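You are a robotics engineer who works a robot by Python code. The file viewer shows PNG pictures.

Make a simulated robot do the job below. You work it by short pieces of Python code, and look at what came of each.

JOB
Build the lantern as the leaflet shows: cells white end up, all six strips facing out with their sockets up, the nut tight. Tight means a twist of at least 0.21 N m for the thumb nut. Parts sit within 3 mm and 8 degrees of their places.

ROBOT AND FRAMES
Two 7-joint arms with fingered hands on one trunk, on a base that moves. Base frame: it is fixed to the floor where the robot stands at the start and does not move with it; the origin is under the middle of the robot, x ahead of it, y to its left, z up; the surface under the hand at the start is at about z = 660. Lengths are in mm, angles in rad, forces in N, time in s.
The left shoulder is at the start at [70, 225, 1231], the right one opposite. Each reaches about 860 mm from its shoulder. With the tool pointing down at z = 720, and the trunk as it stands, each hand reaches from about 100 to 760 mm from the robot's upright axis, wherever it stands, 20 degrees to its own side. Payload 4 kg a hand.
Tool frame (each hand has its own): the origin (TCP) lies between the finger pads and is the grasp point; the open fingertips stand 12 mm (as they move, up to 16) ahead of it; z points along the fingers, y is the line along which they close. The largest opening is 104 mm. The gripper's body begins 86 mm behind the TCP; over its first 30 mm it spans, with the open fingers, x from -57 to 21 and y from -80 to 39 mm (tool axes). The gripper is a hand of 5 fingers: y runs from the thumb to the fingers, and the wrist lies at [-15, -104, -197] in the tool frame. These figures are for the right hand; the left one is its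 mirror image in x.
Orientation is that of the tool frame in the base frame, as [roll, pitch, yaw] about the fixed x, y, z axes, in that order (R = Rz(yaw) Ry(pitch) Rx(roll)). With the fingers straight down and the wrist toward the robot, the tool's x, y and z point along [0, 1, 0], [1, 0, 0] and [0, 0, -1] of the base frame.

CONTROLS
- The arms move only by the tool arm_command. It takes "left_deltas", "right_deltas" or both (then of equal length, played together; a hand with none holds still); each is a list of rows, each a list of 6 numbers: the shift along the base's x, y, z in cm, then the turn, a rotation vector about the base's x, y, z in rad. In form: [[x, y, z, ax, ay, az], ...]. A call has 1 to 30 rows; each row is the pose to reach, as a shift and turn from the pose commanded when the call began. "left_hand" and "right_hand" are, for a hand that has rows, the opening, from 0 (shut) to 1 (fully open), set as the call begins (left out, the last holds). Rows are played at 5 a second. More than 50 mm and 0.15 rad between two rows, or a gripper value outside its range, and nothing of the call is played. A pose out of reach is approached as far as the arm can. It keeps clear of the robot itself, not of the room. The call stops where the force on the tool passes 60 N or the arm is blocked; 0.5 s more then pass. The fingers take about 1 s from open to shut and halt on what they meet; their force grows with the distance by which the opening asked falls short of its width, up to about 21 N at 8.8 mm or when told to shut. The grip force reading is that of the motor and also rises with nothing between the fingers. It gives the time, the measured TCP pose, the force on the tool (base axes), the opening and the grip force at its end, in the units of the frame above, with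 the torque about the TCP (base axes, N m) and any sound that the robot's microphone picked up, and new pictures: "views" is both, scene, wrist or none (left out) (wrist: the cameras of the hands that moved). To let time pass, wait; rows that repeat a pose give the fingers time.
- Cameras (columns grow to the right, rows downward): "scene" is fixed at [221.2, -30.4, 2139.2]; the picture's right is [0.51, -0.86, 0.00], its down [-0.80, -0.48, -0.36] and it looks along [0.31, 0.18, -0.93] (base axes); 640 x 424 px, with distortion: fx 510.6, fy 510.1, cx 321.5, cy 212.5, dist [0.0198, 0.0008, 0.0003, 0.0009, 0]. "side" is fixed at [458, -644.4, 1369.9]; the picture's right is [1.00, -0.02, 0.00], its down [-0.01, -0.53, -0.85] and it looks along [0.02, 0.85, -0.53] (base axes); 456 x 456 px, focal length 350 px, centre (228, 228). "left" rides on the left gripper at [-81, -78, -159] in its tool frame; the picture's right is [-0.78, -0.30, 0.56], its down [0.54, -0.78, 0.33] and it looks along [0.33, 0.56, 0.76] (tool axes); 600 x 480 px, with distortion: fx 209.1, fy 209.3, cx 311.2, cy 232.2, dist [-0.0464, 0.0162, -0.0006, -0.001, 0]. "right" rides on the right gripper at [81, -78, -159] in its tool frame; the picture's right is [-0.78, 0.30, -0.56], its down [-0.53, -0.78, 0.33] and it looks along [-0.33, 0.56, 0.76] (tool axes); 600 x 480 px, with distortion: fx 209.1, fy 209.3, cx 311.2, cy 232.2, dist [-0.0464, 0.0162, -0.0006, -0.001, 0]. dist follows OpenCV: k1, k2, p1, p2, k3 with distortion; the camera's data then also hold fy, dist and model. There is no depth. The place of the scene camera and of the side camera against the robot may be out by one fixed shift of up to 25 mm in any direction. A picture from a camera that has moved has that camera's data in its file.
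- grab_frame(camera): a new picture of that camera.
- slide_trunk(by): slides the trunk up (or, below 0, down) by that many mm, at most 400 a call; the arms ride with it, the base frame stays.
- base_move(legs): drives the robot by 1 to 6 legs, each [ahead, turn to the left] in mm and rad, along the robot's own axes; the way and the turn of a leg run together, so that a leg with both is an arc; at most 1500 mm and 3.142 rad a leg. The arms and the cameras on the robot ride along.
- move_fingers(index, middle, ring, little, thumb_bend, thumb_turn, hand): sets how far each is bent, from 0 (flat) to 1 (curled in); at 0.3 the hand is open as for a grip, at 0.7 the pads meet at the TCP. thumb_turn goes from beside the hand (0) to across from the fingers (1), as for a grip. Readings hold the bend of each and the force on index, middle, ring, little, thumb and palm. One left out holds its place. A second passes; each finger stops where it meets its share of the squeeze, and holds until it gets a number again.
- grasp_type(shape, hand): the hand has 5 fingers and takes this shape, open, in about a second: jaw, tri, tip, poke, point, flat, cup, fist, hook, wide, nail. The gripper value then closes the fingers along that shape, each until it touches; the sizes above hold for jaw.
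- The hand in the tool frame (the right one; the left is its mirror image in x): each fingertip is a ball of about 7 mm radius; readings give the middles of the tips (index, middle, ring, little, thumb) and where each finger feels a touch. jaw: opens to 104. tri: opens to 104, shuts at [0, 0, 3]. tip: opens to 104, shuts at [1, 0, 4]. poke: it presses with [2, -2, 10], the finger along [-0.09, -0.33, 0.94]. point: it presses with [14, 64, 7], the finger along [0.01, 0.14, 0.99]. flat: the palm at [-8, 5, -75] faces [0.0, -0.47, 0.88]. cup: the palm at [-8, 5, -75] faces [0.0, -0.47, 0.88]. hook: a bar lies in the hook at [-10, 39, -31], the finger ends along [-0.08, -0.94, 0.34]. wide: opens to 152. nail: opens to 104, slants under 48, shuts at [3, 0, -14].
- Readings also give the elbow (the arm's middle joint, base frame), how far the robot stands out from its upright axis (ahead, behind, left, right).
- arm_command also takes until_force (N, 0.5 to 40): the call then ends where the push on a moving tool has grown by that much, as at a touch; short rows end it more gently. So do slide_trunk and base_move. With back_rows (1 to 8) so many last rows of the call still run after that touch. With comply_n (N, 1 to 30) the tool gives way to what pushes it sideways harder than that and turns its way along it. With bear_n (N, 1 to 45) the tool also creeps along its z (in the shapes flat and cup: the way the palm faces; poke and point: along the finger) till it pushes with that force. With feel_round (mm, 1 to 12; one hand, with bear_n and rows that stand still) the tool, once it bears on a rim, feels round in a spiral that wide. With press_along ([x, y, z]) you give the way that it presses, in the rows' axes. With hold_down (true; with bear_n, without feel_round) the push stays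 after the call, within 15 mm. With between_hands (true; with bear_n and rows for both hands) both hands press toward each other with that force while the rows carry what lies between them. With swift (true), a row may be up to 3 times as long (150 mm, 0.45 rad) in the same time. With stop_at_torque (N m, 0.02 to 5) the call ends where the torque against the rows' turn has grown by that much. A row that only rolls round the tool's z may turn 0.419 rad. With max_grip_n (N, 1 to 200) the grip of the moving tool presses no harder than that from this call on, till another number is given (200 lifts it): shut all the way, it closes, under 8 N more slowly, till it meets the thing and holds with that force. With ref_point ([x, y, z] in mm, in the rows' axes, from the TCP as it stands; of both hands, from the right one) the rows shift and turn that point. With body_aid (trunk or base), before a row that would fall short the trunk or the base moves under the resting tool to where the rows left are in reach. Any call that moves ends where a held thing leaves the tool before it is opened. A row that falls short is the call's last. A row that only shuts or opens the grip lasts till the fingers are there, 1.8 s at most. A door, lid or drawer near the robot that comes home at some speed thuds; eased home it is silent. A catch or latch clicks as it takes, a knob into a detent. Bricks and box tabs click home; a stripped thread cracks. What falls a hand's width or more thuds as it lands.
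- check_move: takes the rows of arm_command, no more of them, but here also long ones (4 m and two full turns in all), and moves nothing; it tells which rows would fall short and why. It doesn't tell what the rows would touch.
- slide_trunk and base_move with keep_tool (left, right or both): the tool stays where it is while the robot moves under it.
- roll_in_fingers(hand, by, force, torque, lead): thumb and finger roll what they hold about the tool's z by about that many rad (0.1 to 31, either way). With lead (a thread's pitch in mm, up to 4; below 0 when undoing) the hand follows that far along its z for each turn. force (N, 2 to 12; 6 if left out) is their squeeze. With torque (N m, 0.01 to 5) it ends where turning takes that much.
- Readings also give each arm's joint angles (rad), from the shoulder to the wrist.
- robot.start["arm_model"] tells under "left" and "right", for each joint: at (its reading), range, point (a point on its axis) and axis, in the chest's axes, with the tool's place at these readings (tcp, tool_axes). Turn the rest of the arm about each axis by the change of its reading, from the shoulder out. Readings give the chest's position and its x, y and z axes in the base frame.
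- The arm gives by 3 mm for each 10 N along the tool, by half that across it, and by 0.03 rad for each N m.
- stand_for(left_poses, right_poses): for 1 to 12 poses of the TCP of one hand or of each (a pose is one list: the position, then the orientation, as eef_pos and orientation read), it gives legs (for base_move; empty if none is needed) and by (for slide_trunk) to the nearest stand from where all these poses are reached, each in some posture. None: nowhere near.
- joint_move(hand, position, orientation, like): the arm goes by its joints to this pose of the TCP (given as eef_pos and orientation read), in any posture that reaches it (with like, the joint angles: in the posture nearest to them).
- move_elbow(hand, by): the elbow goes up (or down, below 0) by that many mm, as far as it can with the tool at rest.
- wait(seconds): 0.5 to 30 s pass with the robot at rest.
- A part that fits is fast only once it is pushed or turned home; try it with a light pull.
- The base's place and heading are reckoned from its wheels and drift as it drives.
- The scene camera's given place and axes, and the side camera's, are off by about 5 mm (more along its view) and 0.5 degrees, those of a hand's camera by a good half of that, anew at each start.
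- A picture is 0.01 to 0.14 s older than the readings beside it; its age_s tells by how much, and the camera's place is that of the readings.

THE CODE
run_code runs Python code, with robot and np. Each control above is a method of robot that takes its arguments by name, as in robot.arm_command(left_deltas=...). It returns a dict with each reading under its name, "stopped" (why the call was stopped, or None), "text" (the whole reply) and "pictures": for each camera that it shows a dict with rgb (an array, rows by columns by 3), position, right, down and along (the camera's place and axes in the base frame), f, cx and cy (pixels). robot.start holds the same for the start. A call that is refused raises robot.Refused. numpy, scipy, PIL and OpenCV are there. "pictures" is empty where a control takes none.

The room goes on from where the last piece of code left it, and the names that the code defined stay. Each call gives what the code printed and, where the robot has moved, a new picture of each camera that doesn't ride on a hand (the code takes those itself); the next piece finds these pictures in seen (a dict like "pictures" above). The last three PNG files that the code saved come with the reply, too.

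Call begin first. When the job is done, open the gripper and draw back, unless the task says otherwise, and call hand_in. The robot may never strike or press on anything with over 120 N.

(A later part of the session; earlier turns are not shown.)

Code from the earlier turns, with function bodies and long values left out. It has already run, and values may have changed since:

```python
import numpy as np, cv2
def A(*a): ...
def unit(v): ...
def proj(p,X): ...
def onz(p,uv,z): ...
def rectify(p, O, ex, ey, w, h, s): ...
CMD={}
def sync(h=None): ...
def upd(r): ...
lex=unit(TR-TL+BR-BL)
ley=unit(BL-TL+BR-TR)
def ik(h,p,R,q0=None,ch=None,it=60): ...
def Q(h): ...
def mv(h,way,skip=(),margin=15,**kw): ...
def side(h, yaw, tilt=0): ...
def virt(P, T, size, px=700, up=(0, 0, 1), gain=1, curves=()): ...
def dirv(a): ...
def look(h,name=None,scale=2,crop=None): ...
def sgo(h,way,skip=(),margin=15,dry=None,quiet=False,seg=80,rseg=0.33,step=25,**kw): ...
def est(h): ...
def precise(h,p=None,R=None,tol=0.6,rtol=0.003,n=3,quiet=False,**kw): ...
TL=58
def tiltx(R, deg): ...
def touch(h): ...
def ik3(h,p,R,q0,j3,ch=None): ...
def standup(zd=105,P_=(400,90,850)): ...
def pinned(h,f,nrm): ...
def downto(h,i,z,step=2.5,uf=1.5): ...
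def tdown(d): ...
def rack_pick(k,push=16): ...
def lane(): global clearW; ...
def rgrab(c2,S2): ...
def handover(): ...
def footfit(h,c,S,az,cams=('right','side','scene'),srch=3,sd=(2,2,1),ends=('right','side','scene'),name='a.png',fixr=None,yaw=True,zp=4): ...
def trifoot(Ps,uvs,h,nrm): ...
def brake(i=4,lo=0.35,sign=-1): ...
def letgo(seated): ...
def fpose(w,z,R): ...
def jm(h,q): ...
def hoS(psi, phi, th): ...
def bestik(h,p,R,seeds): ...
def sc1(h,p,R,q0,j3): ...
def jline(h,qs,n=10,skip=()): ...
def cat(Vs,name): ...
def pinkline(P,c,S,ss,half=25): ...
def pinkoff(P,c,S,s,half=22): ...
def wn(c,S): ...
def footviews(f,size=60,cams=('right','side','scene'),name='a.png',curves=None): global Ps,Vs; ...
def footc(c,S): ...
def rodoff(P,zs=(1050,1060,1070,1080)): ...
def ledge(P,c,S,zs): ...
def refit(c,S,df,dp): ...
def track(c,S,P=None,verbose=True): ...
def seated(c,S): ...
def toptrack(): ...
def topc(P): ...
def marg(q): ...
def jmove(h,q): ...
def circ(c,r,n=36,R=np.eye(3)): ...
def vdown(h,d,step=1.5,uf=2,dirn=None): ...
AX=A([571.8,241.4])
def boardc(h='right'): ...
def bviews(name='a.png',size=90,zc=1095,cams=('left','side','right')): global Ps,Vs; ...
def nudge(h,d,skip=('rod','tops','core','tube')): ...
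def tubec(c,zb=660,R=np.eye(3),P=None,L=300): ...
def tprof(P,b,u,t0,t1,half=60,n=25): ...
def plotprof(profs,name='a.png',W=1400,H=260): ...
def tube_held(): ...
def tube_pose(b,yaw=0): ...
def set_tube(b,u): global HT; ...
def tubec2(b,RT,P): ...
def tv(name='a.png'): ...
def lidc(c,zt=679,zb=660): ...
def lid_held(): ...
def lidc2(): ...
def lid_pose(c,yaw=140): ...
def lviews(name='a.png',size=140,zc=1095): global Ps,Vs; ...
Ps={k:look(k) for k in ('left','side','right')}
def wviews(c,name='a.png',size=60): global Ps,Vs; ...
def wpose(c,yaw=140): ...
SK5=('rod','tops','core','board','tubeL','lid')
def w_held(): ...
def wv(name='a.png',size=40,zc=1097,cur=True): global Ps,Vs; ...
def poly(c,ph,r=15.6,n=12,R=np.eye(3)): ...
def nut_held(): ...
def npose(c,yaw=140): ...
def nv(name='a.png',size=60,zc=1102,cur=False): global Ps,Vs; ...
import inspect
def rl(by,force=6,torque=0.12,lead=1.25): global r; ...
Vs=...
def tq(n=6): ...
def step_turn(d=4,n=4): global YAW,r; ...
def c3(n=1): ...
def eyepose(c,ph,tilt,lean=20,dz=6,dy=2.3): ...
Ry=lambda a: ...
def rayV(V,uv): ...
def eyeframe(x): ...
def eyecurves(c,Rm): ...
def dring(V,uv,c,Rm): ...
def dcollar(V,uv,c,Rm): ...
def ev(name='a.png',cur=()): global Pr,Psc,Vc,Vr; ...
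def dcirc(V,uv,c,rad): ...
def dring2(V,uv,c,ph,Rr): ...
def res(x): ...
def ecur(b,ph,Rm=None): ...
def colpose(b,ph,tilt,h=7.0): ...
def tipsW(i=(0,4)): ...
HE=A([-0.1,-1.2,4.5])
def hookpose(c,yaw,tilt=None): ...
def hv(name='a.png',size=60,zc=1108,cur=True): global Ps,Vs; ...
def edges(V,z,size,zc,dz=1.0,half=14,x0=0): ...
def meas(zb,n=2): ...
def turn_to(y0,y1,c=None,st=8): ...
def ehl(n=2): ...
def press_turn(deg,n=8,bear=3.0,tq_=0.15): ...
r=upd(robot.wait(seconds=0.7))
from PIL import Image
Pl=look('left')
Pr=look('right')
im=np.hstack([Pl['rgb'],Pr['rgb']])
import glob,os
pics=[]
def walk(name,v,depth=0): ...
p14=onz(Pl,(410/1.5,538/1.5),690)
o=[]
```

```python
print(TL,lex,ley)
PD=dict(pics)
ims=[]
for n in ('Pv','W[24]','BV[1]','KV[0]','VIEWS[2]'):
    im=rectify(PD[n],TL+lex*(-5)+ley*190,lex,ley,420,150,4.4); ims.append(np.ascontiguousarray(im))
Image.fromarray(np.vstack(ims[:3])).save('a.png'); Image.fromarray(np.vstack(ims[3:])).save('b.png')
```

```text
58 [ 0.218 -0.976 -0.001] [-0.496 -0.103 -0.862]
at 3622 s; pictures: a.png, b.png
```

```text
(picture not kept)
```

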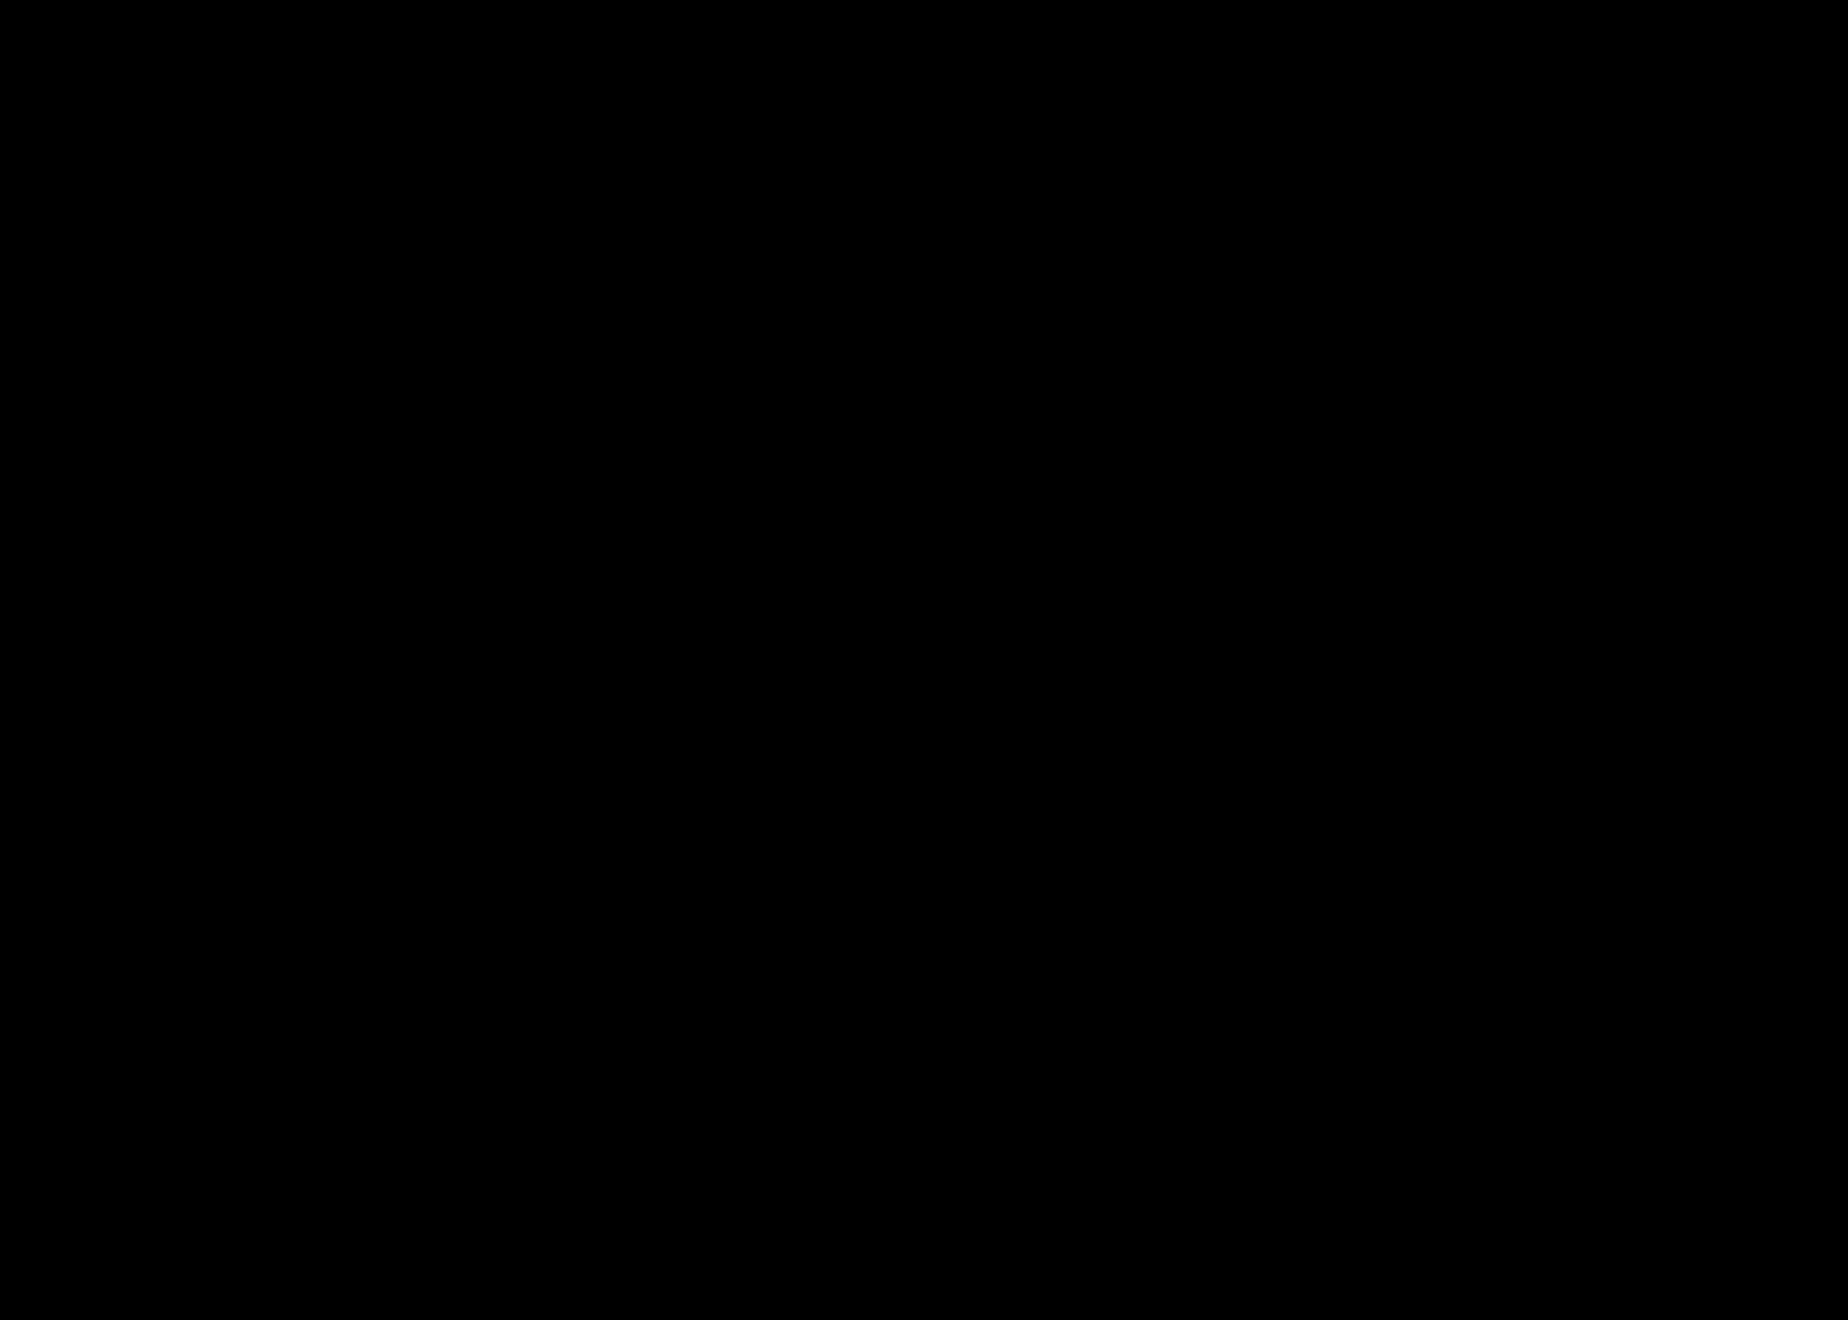

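```python
Psc=look('scene'); Psd=look('side')
def ray_(P,uv):
    a=onz(P,uv,0.0); return unit(a-P['position'])
def tri2(obs):
    M=np.zeros((3,3)); b=np.zeros(3)
    for P,uv in obs:
        d=ray_(P,uv); W_=np.eye(3)-np.outer(d,d); M+=W_; b+=W_@P['position']
    return np.linalg.solve(M,b)
LTL=tri2([(Psc,(318,99)),(Psd,(361,176))]); print(LTL)
ims=[]
for n in ('Pv','W[24]','BV[1]','KV[0]','VIEWS[2]'):
    im=rectify(PD[n],LTL+lex*(-5)+ley*180,lex,ley,420,130,4.4); ims.append(np.ascontiguousarray(im))
Image.fromarray(np.vstack(ims[:2])).save('a.png'); Image.fromarray(np.vstack(ims[3:])).save('b.png')
```

```text
[916.245 401.364 922.932]
at 3622 s; pictures: a.png, b.png
```

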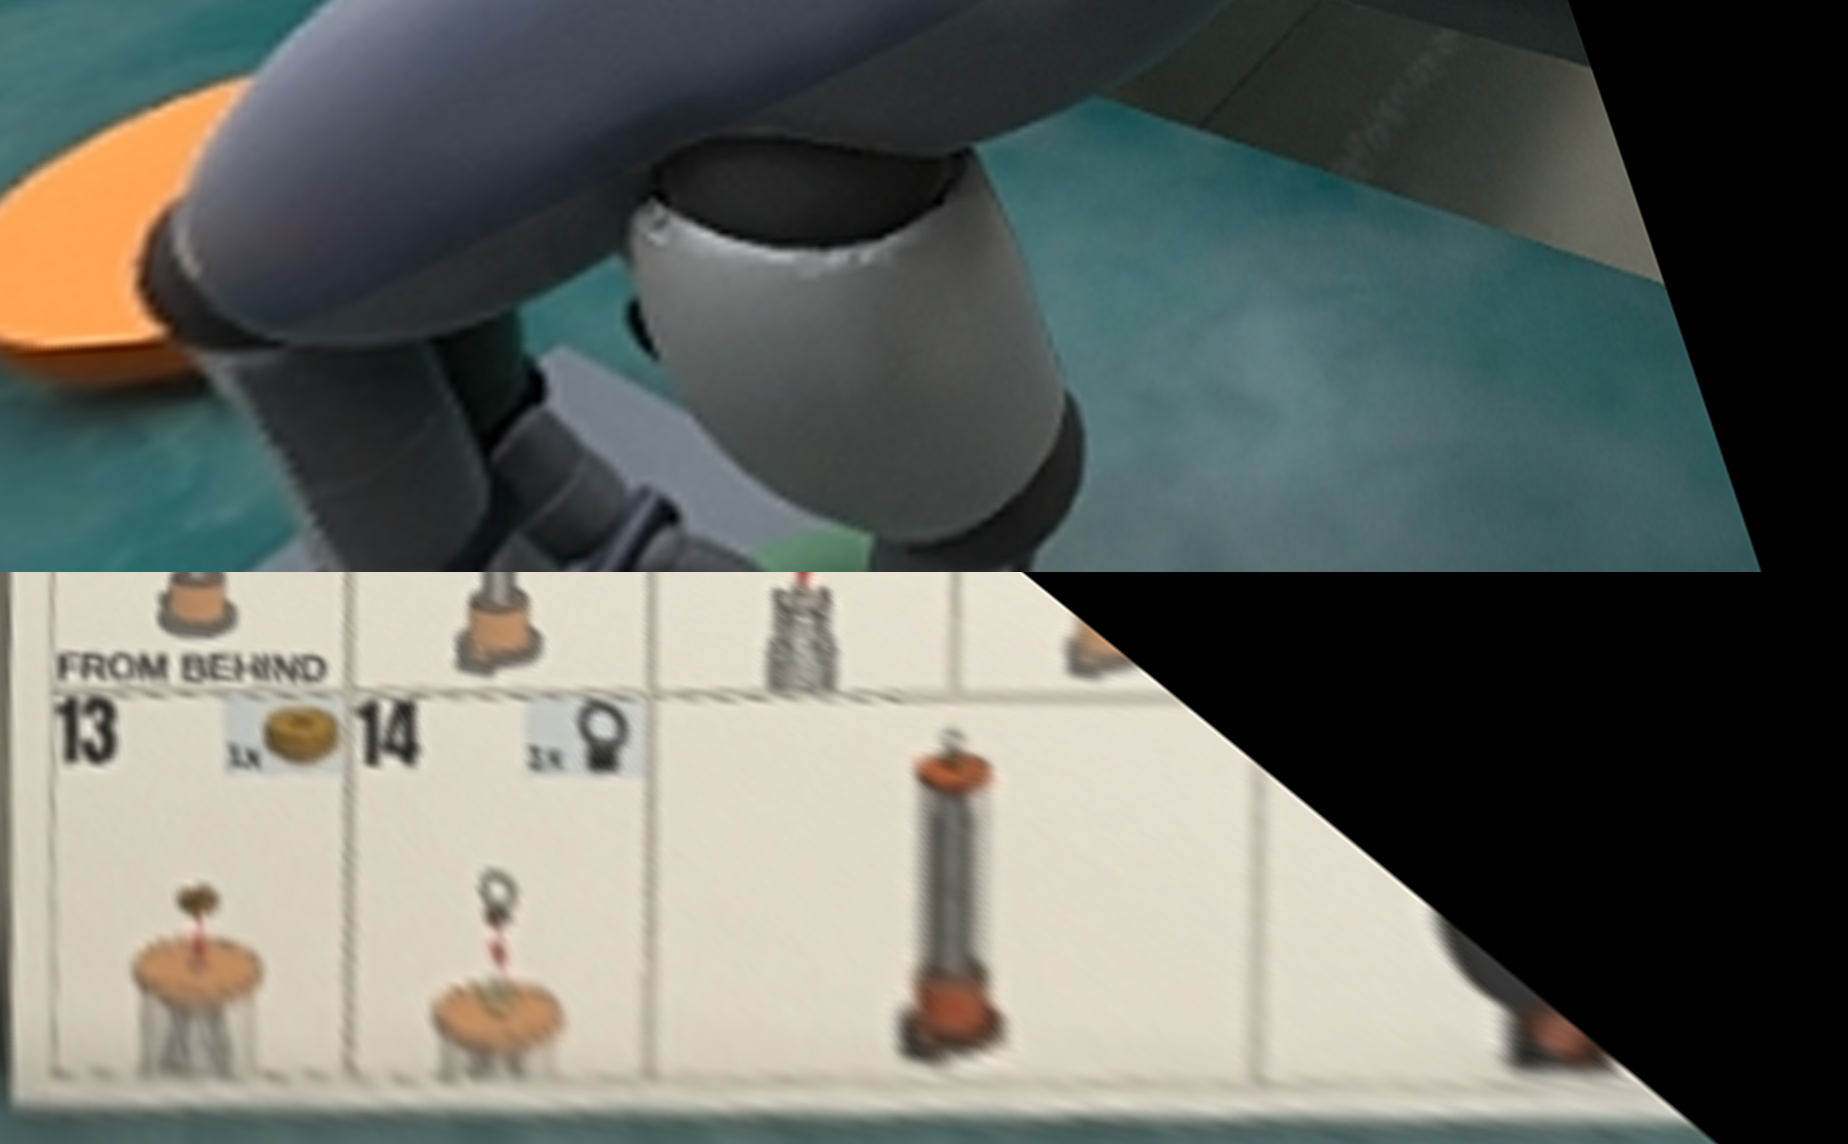

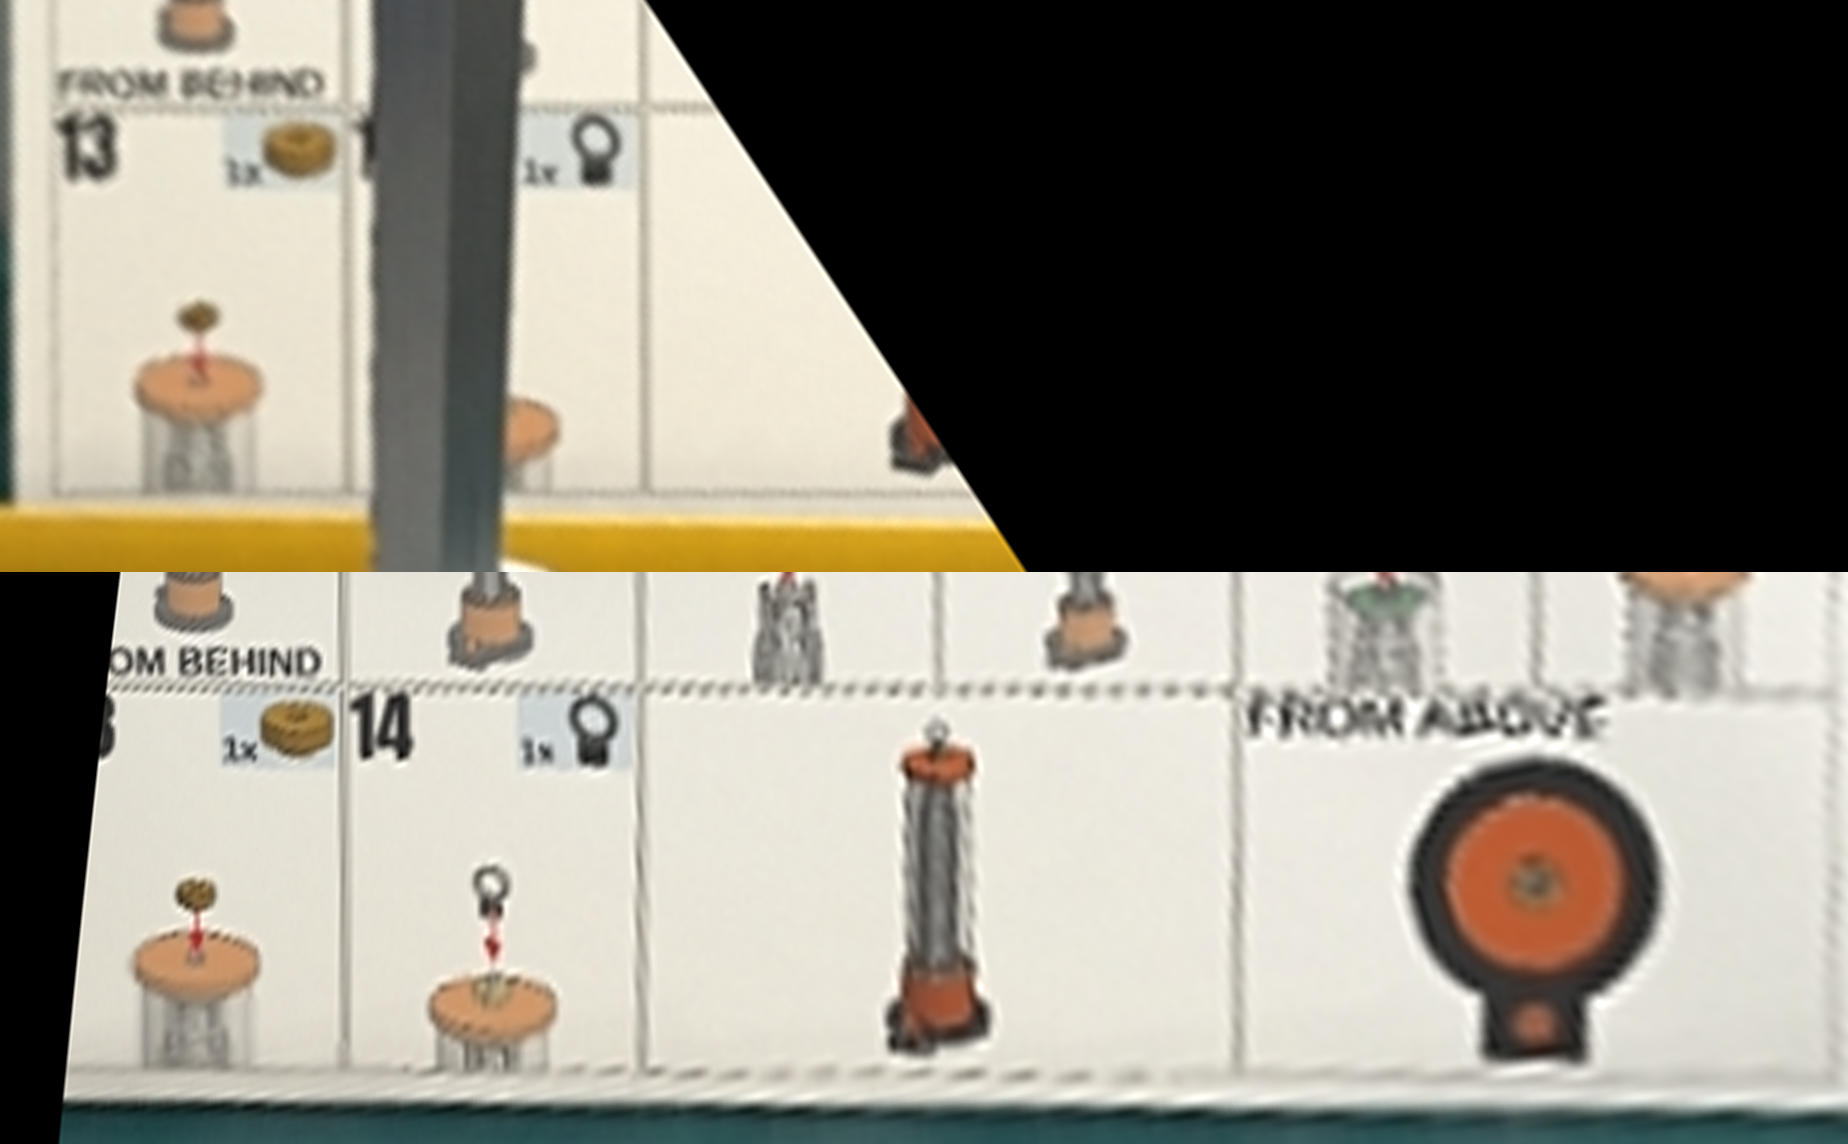

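```python
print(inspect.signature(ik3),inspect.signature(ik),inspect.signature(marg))
for tilt in (60,45,30):
  for lean in (0,-15):
    d=(Q('right'),CMD['right'],None); out=[]
    for y in (70,60,50,42,32):
        Rr=tiltx(side('right',y,tilt),lean); w=(A([571,241.4,1113.])-Rr@HE,Rr)
        d=sgo('right',[w],skip=SK5,dry=d[:3],rseg=0.12,quiet=True)
        out.append('%d: e=%.3f cl=%.0f'%(y,d[4],d[3][0]))
    print(tilt,lean,out,d[0].round(2))
Psc=look('scene')
im=rectify(Psc,A([AX[0]+110,AX[1]+110,674]),A([0,-1,0.]),A([-1,0,0.]),220,220,4)
Image.fromarray(np.ascontiguousarray(im)).save('a.png')
```

```text
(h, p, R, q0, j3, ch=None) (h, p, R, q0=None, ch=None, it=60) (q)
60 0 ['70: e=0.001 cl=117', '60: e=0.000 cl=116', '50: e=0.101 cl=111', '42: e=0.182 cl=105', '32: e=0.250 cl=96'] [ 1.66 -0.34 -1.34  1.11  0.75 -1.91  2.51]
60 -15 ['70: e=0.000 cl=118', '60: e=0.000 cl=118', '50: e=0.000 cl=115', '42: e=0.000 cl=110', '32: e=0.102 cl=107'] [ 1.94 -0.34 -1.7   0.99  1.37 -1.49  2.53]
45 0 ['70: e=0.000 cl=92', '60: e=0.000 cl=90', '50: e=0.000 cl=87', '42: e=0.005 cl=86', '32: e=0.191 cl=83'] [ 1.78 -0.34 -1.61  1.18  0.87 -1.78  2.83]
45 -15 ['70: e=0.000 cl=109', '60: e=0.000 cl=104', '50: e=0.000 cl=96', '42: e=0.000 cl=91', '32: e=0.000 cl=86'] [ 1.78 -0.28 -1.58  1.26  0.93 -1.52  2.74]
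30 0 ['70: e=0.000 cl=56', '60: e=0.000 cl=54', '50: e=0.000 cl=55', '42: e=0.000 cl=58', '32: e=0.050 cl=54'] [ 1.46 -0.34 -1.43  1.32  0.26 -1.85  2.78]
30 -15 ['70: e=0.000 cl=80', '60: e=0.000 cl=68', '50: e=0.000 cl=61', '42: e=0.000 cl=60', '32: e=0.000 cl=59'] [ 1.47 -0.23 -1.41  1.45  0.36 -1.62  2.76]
at 3622 s; pictures: a.png
```

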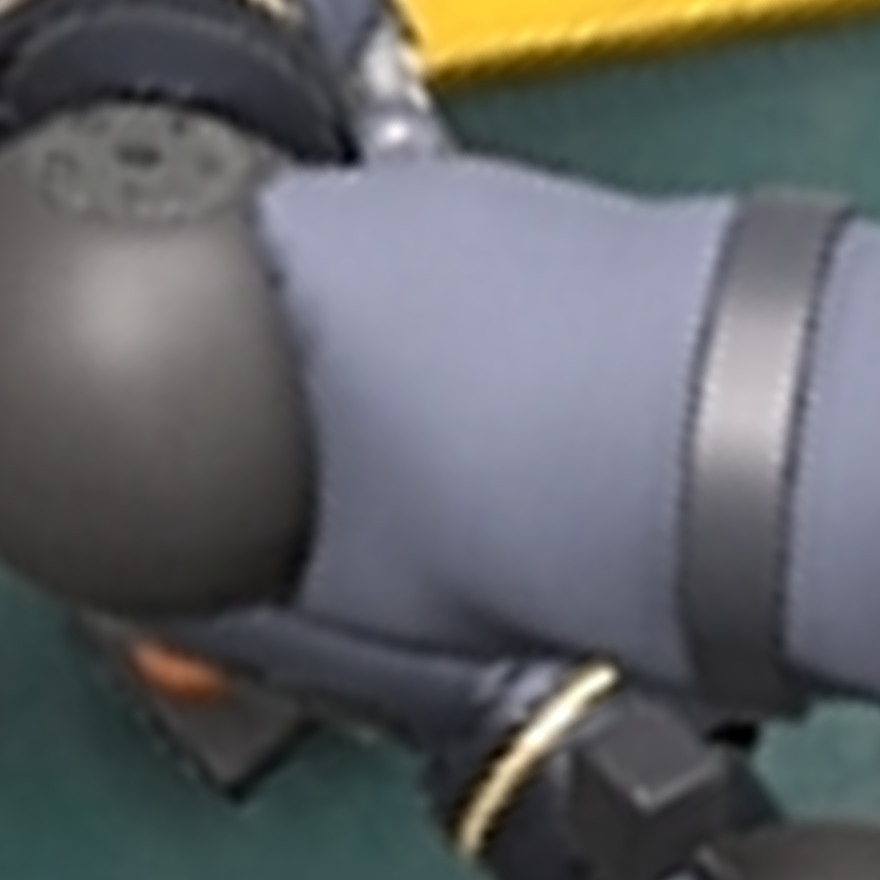

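```python
def hp(c,yaw,tilt,lean):
    Rr=tiltx(side('right',yaw,tilt),lean); return A(c)-Rr@HE,Rr
def ringc(th,zb=1086.9):
    t=np.radians(np.arange(0,360,15)); return A([*AX,zb+25.6])+12.4*(np.cos(t)[:,None]*dirv(th)+np.sin(t)[:,None]*A(0,0,1.))
def hv2(th,zb=1086.9,name='a.png',size=60,zc=1103):
    global Ps,Vs
    Ps={k:look(k) for k in ('left','side','right')}
    pe,Re=est('right'); c=pe+Re@HE; print('tips mid',c.round(1))
    Vs=[virt(P,A([*AX,zc]),size,px=660,curves=[ringc(th,zb)],gain=1.3) for k,P in Ps.items()]; cat(Vs,name)
sync('right')
C1=A([571.0,241.4,1114.5])
r=mv('right',[hp(C1,71,60,0)],skip=SK5,step=1.5,hold=2)
for y,t_,l_ in ((66,54,-4),(60,48,-8),(52,45,-11),(44,45,-12),(36,45,-12)):
    r=mv('right',[hp(C1,y,t_,l_)],skip=SK5,step=5,hold=2,quiet=True)
    pe,Re=est('right'); F=A(r['right_mean force'])
    print(y,(pe+Re@HE).round(1),F,Q('right').round(2),ehl())
    if np.linalg.norm(F)>2.5: break
hv2(43,zb=1088.5)
```

```text
R t=3624 p [573.0, 240.0, 1116.5] F [-0.3, 0.1, 0.6] T [0.01, 0.0, -0.01] gap 0.1 grip 4.1 ff [0.0, 0.0, 0.1, 0.0, 0.1, 0.0]  
66 [ 572.1  242.7 1113.8] [-0.47  0.24  0.24] [ 1.81 -0.17 -1.58  1.3   1.03 -1.27  2.19] (9.17, 0.01)
60 [ 571.3  241.6 1114.1] [ 0.03  0.44 -0.03] [ 1.78 -0.13 -1.58  1.37  0.96 -1.26  2.36] (9.08, 0.01)
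52 [ 571.7  241.9 1113.6] [-0.55 -0.07 -0.08] [ 1.76 -0.15 -1.57  1.38  0.91 -1.31  2.5 ] (9.03, 0.01)
44 [ 571.3  242.9 1112.3] [ 0.02  0.   -0.21] [ 1.78 -0.2  -1.59  1.35  0.91 -1.4   2.62] (8.79, 0.01)
36 [ 571.8  242.  1113. ] [-0.42  0.11 -0.39] [ 1.79 -0.27 -1.59  1.28  0.91 -1.51  2.71] (8.85, 0.0)
tips mid [ 571.8  242.  1113. ]
at 3628 s; pictures: scene, side, a.png
```

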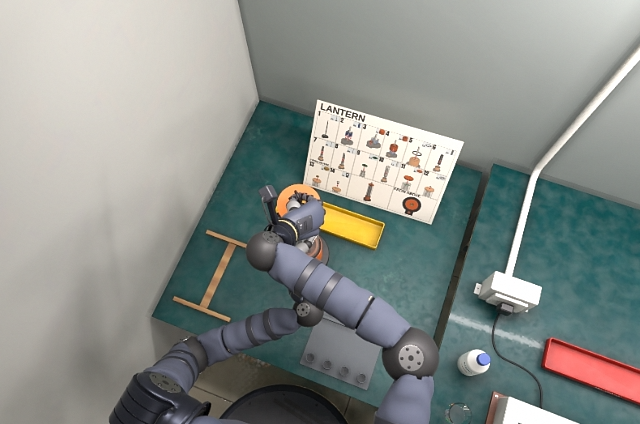

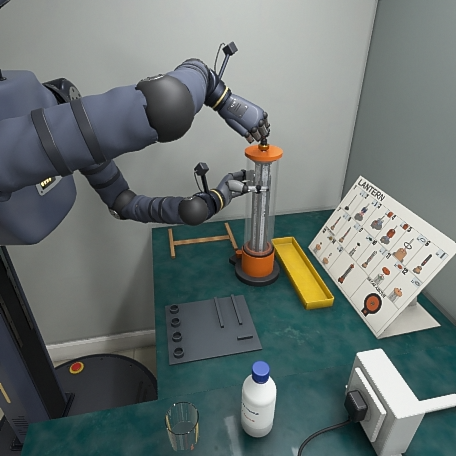

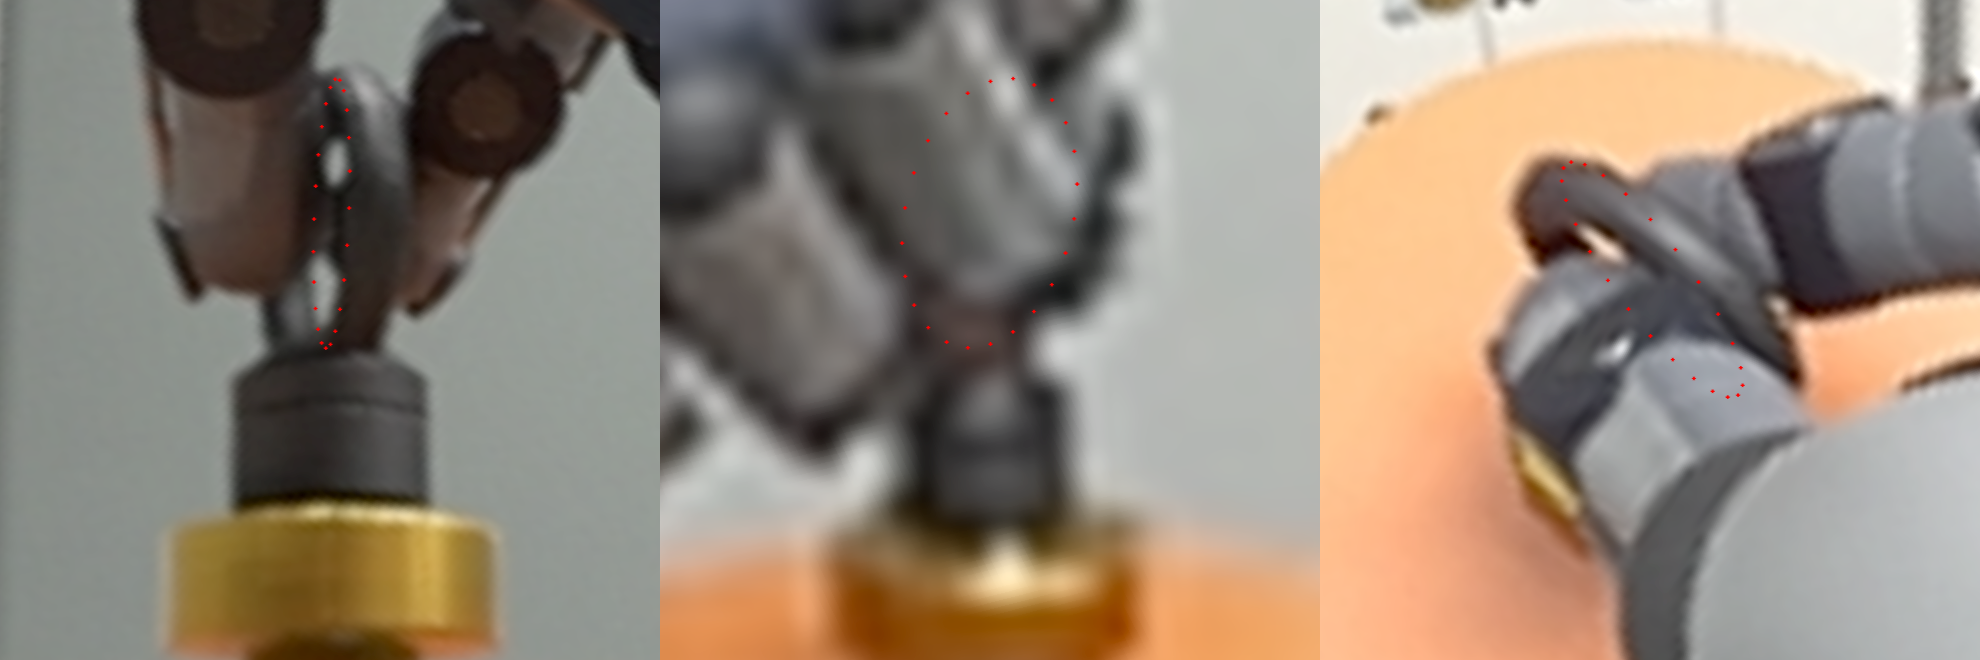

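```python
C2=A([571.0,241.4,1113.0])+1.2*A([-0.59,0.81,0])
r=mv('right',[hp(C2,31,45,-14)],skip=SK5,step=3,hold=2)
print(Q('right'),r['right_mean force'],ehl())
hv2(43)
```

```text
R t=3629 p [569.7, 239.1, 1114.0] F [0.9, -0.7, 0.4] T [0.01, -0.01, -0.02] gap 0.1 grip 4.2 ff [0.1, 0.0, 0.0, 0.0, 0.0, 0.0]  
[ 1.782 -0.302 -1.581  1.246  0.915 -1.55   2.756] [0.0, -0.05, 0.3] (8.7, 0.02)
tips mid [ 570.4  242.8 1110.9]
at 3629 s; pictures: scene, side, a.png
```

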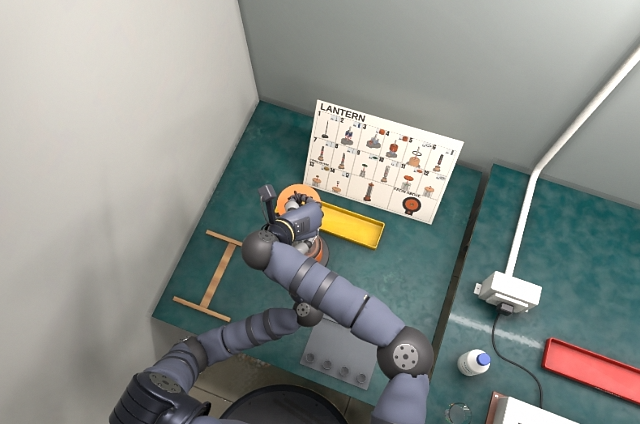

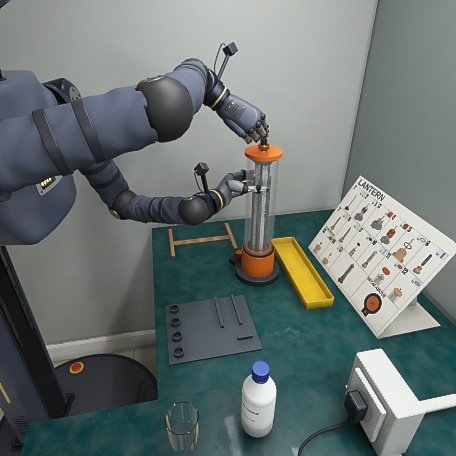

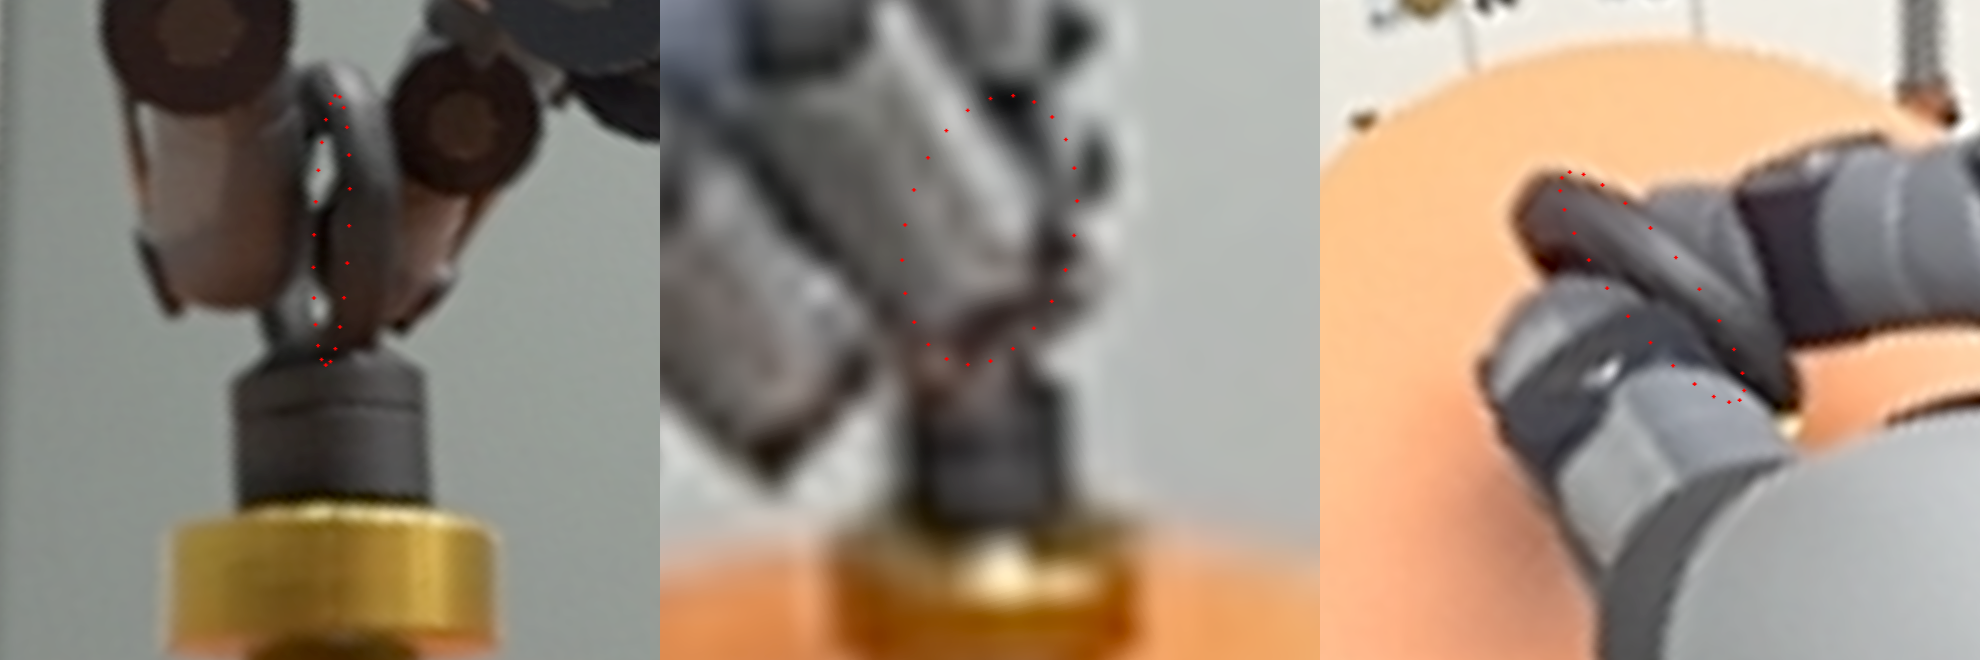

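```python
C2=A([571.0,241.4,1113.5])+3.0*A([-0.59,0.81,0])
r=mv('right',[hp(C2,30,45,-14)],skip=SK5,step=1,hold=2)
print(Q('right'),r['right_mean force'],ehl())
hv2(43)
```

```text
R t=3630 p [569.8, 241.6, 1116.1] F [0.0, -0.1, 0.1] T [0.01, 0.0, 0.0] gap 0.1 grip 4.3 ff [0.0, 0.0, 0.1, 0.1, 0.0, 0.0]  
[ 1.784 -0.316 -1.58   1.229  0.916 -1.564  2.763] [0.14, 0.04, -0.17] (8.9, 0.0)
tips mid [ 570.6  244.7 1112.4]
at 3630 s; pictures: scene, side, a.png
```

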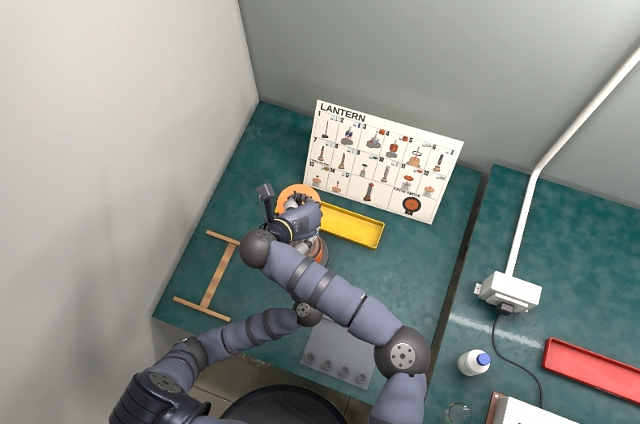

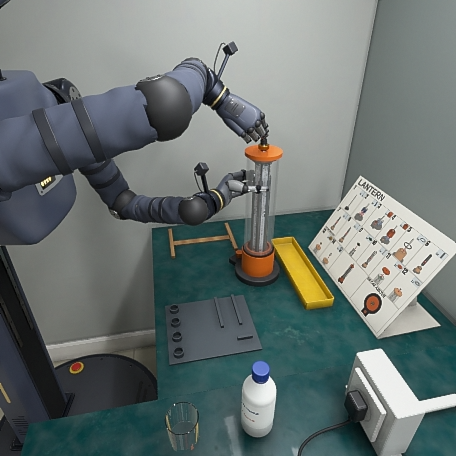

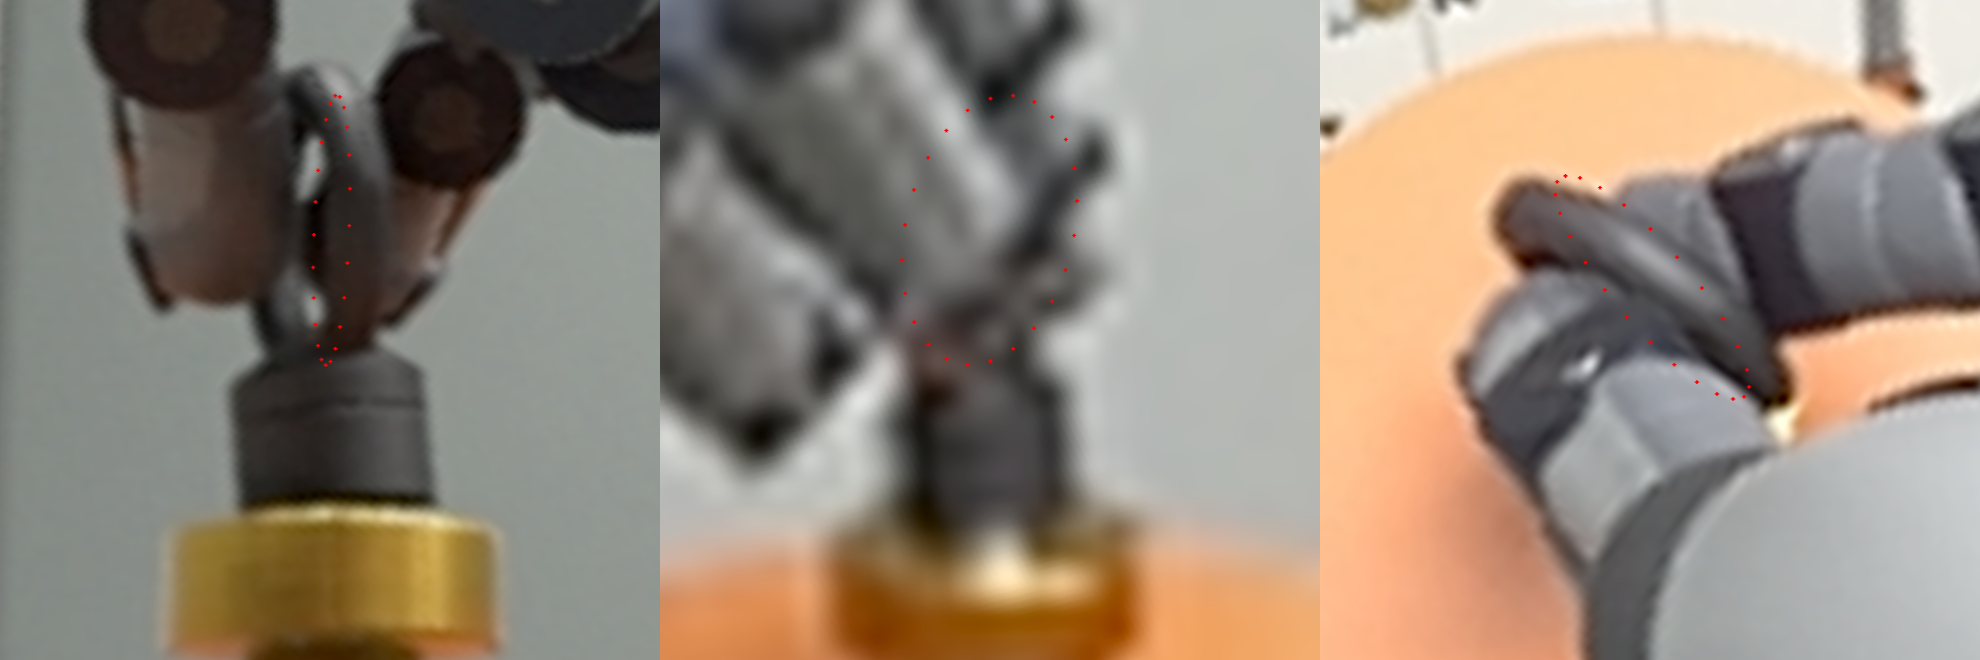

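```python
C2=A([571.0,241.4,1113.5])
r=mv('right',[hp(C2,31,45,-13)],skip=SK5,step=1,hold=1,quiet=True)
r=mv('right',[hp(C2+A(0,0,4.0),31,45,-13)],skip=SK5,step=1,hold=2)
print(Q('right'),r['right_mean force'],ehl())
hv2(43,zb=1089.5)
```

```text
R t=3632 p [570.4, 239.4, 1119.4] F [0.8, -0.5, 0.0] T [0.0, -0.04, -0.01] gap 0.1 grip 3.8 ff [0.0, 0.0, 0.1, 0.0, 0.1, 0.0]  
[ 1.789 -0.312 -1.576  1.227  0.916 -1.569  2.751] [-0.08, -0.1, -0.16] (9.25, 0.06)
tips mid [ 572.1  242.3 1115.8]
at 3632 s; pictures: scene, side, a.png
```

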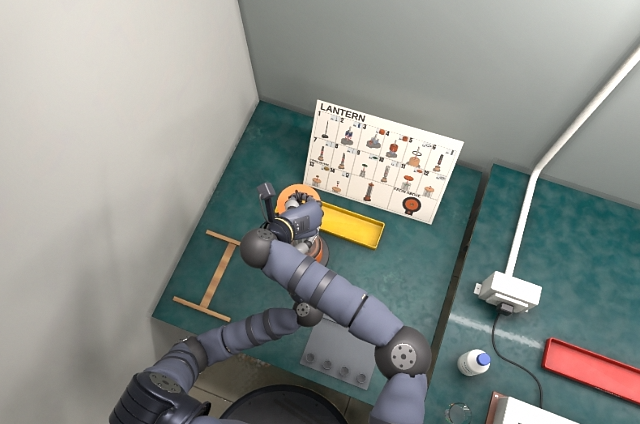

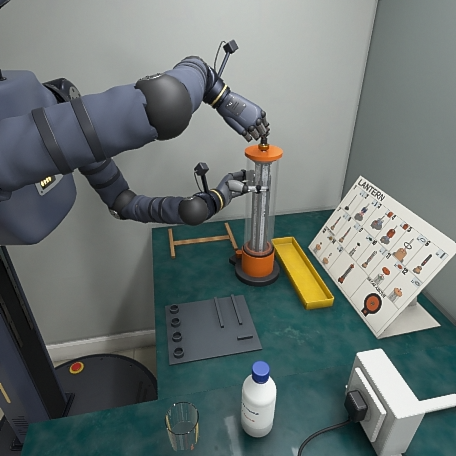

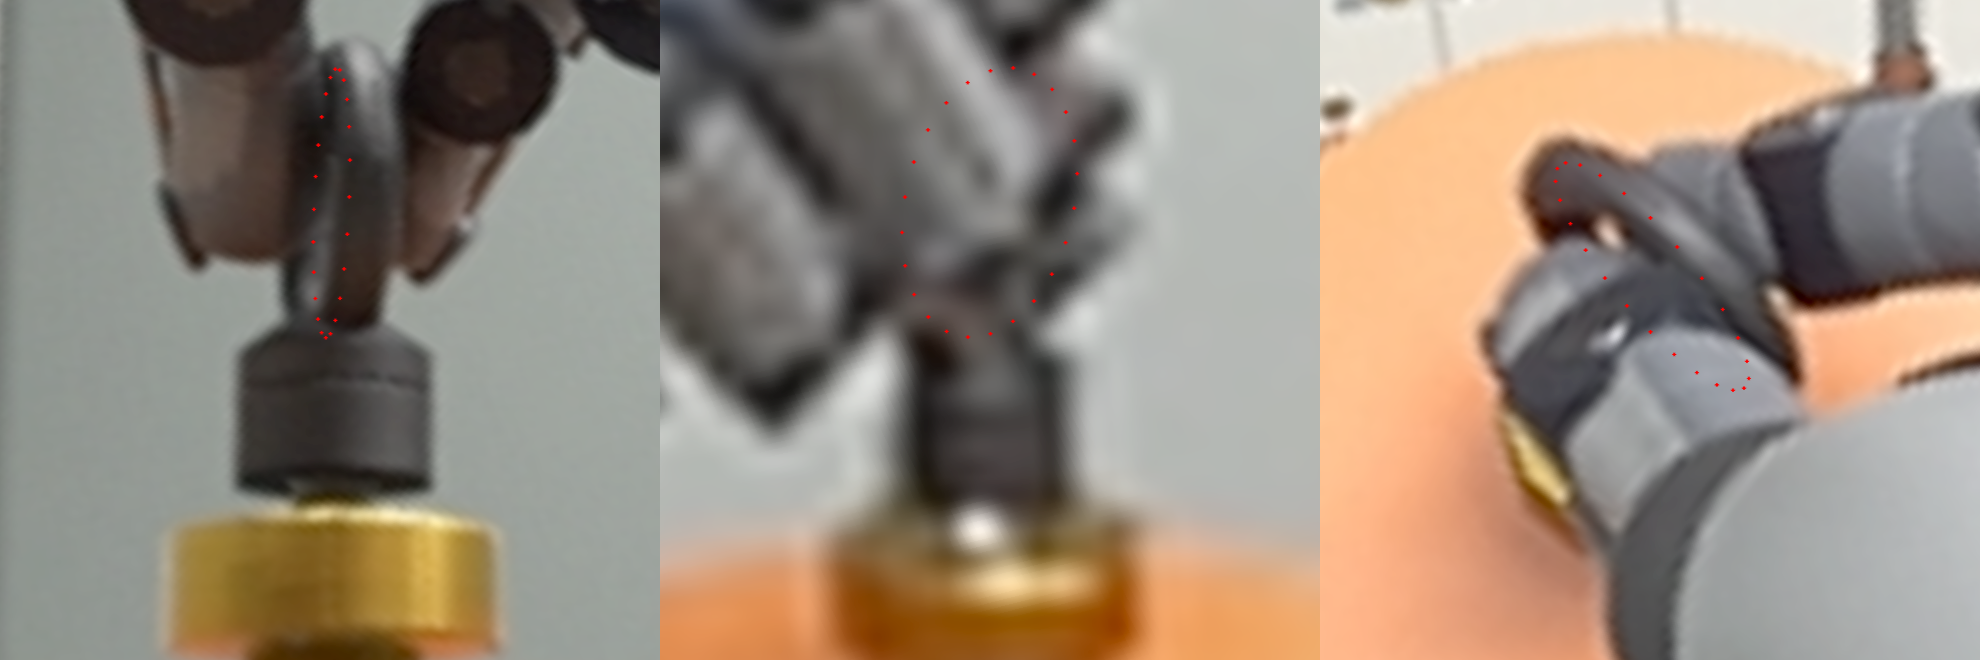

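```python
r=mv('right',[hp(C2+A(-0.8,0,4.3),26.5,45,-14)],skip=SK5,step=1,hold=2)
print(Q('right'))
hv2(43,zb=1089.5,name='b.png')
r=mv('right',[hp(C2+A(-0.5,0,-2),26.5,45,-14)],skip=SK5,step=1,hold=2)
print(ehl())
hv2(43)
```

```text
R t=3633 p [569.8, 239.0, 1120.4] F [1.0, -0.2, -0.3] T [0.01, -0.03, -0.01] gap 0.1 grip 4.3 ff [0.2, 0.0, 0.1, 0.0, 0.0, 0.0]  
[ 1.791 -0.346 -1.571  1.187  0.922 -1.611  2.787]
tips mid [ 570.9  242.5 1116.9]
R t=3635 p [569.2, 239.8, 1113.0] F [0.3, 0.8, 0.6] T [-0.01, 0.0, -0.01] gap 0.1 grip 4.2 ff [0.0, 0.0, 0.0, 0.0, 0.1, 0.0]  
(8.86, 0.01)
tips mid [ 570.2  242.8 1110.3]
at 3635 s; pictures: scene, side, b.png, a.png
```

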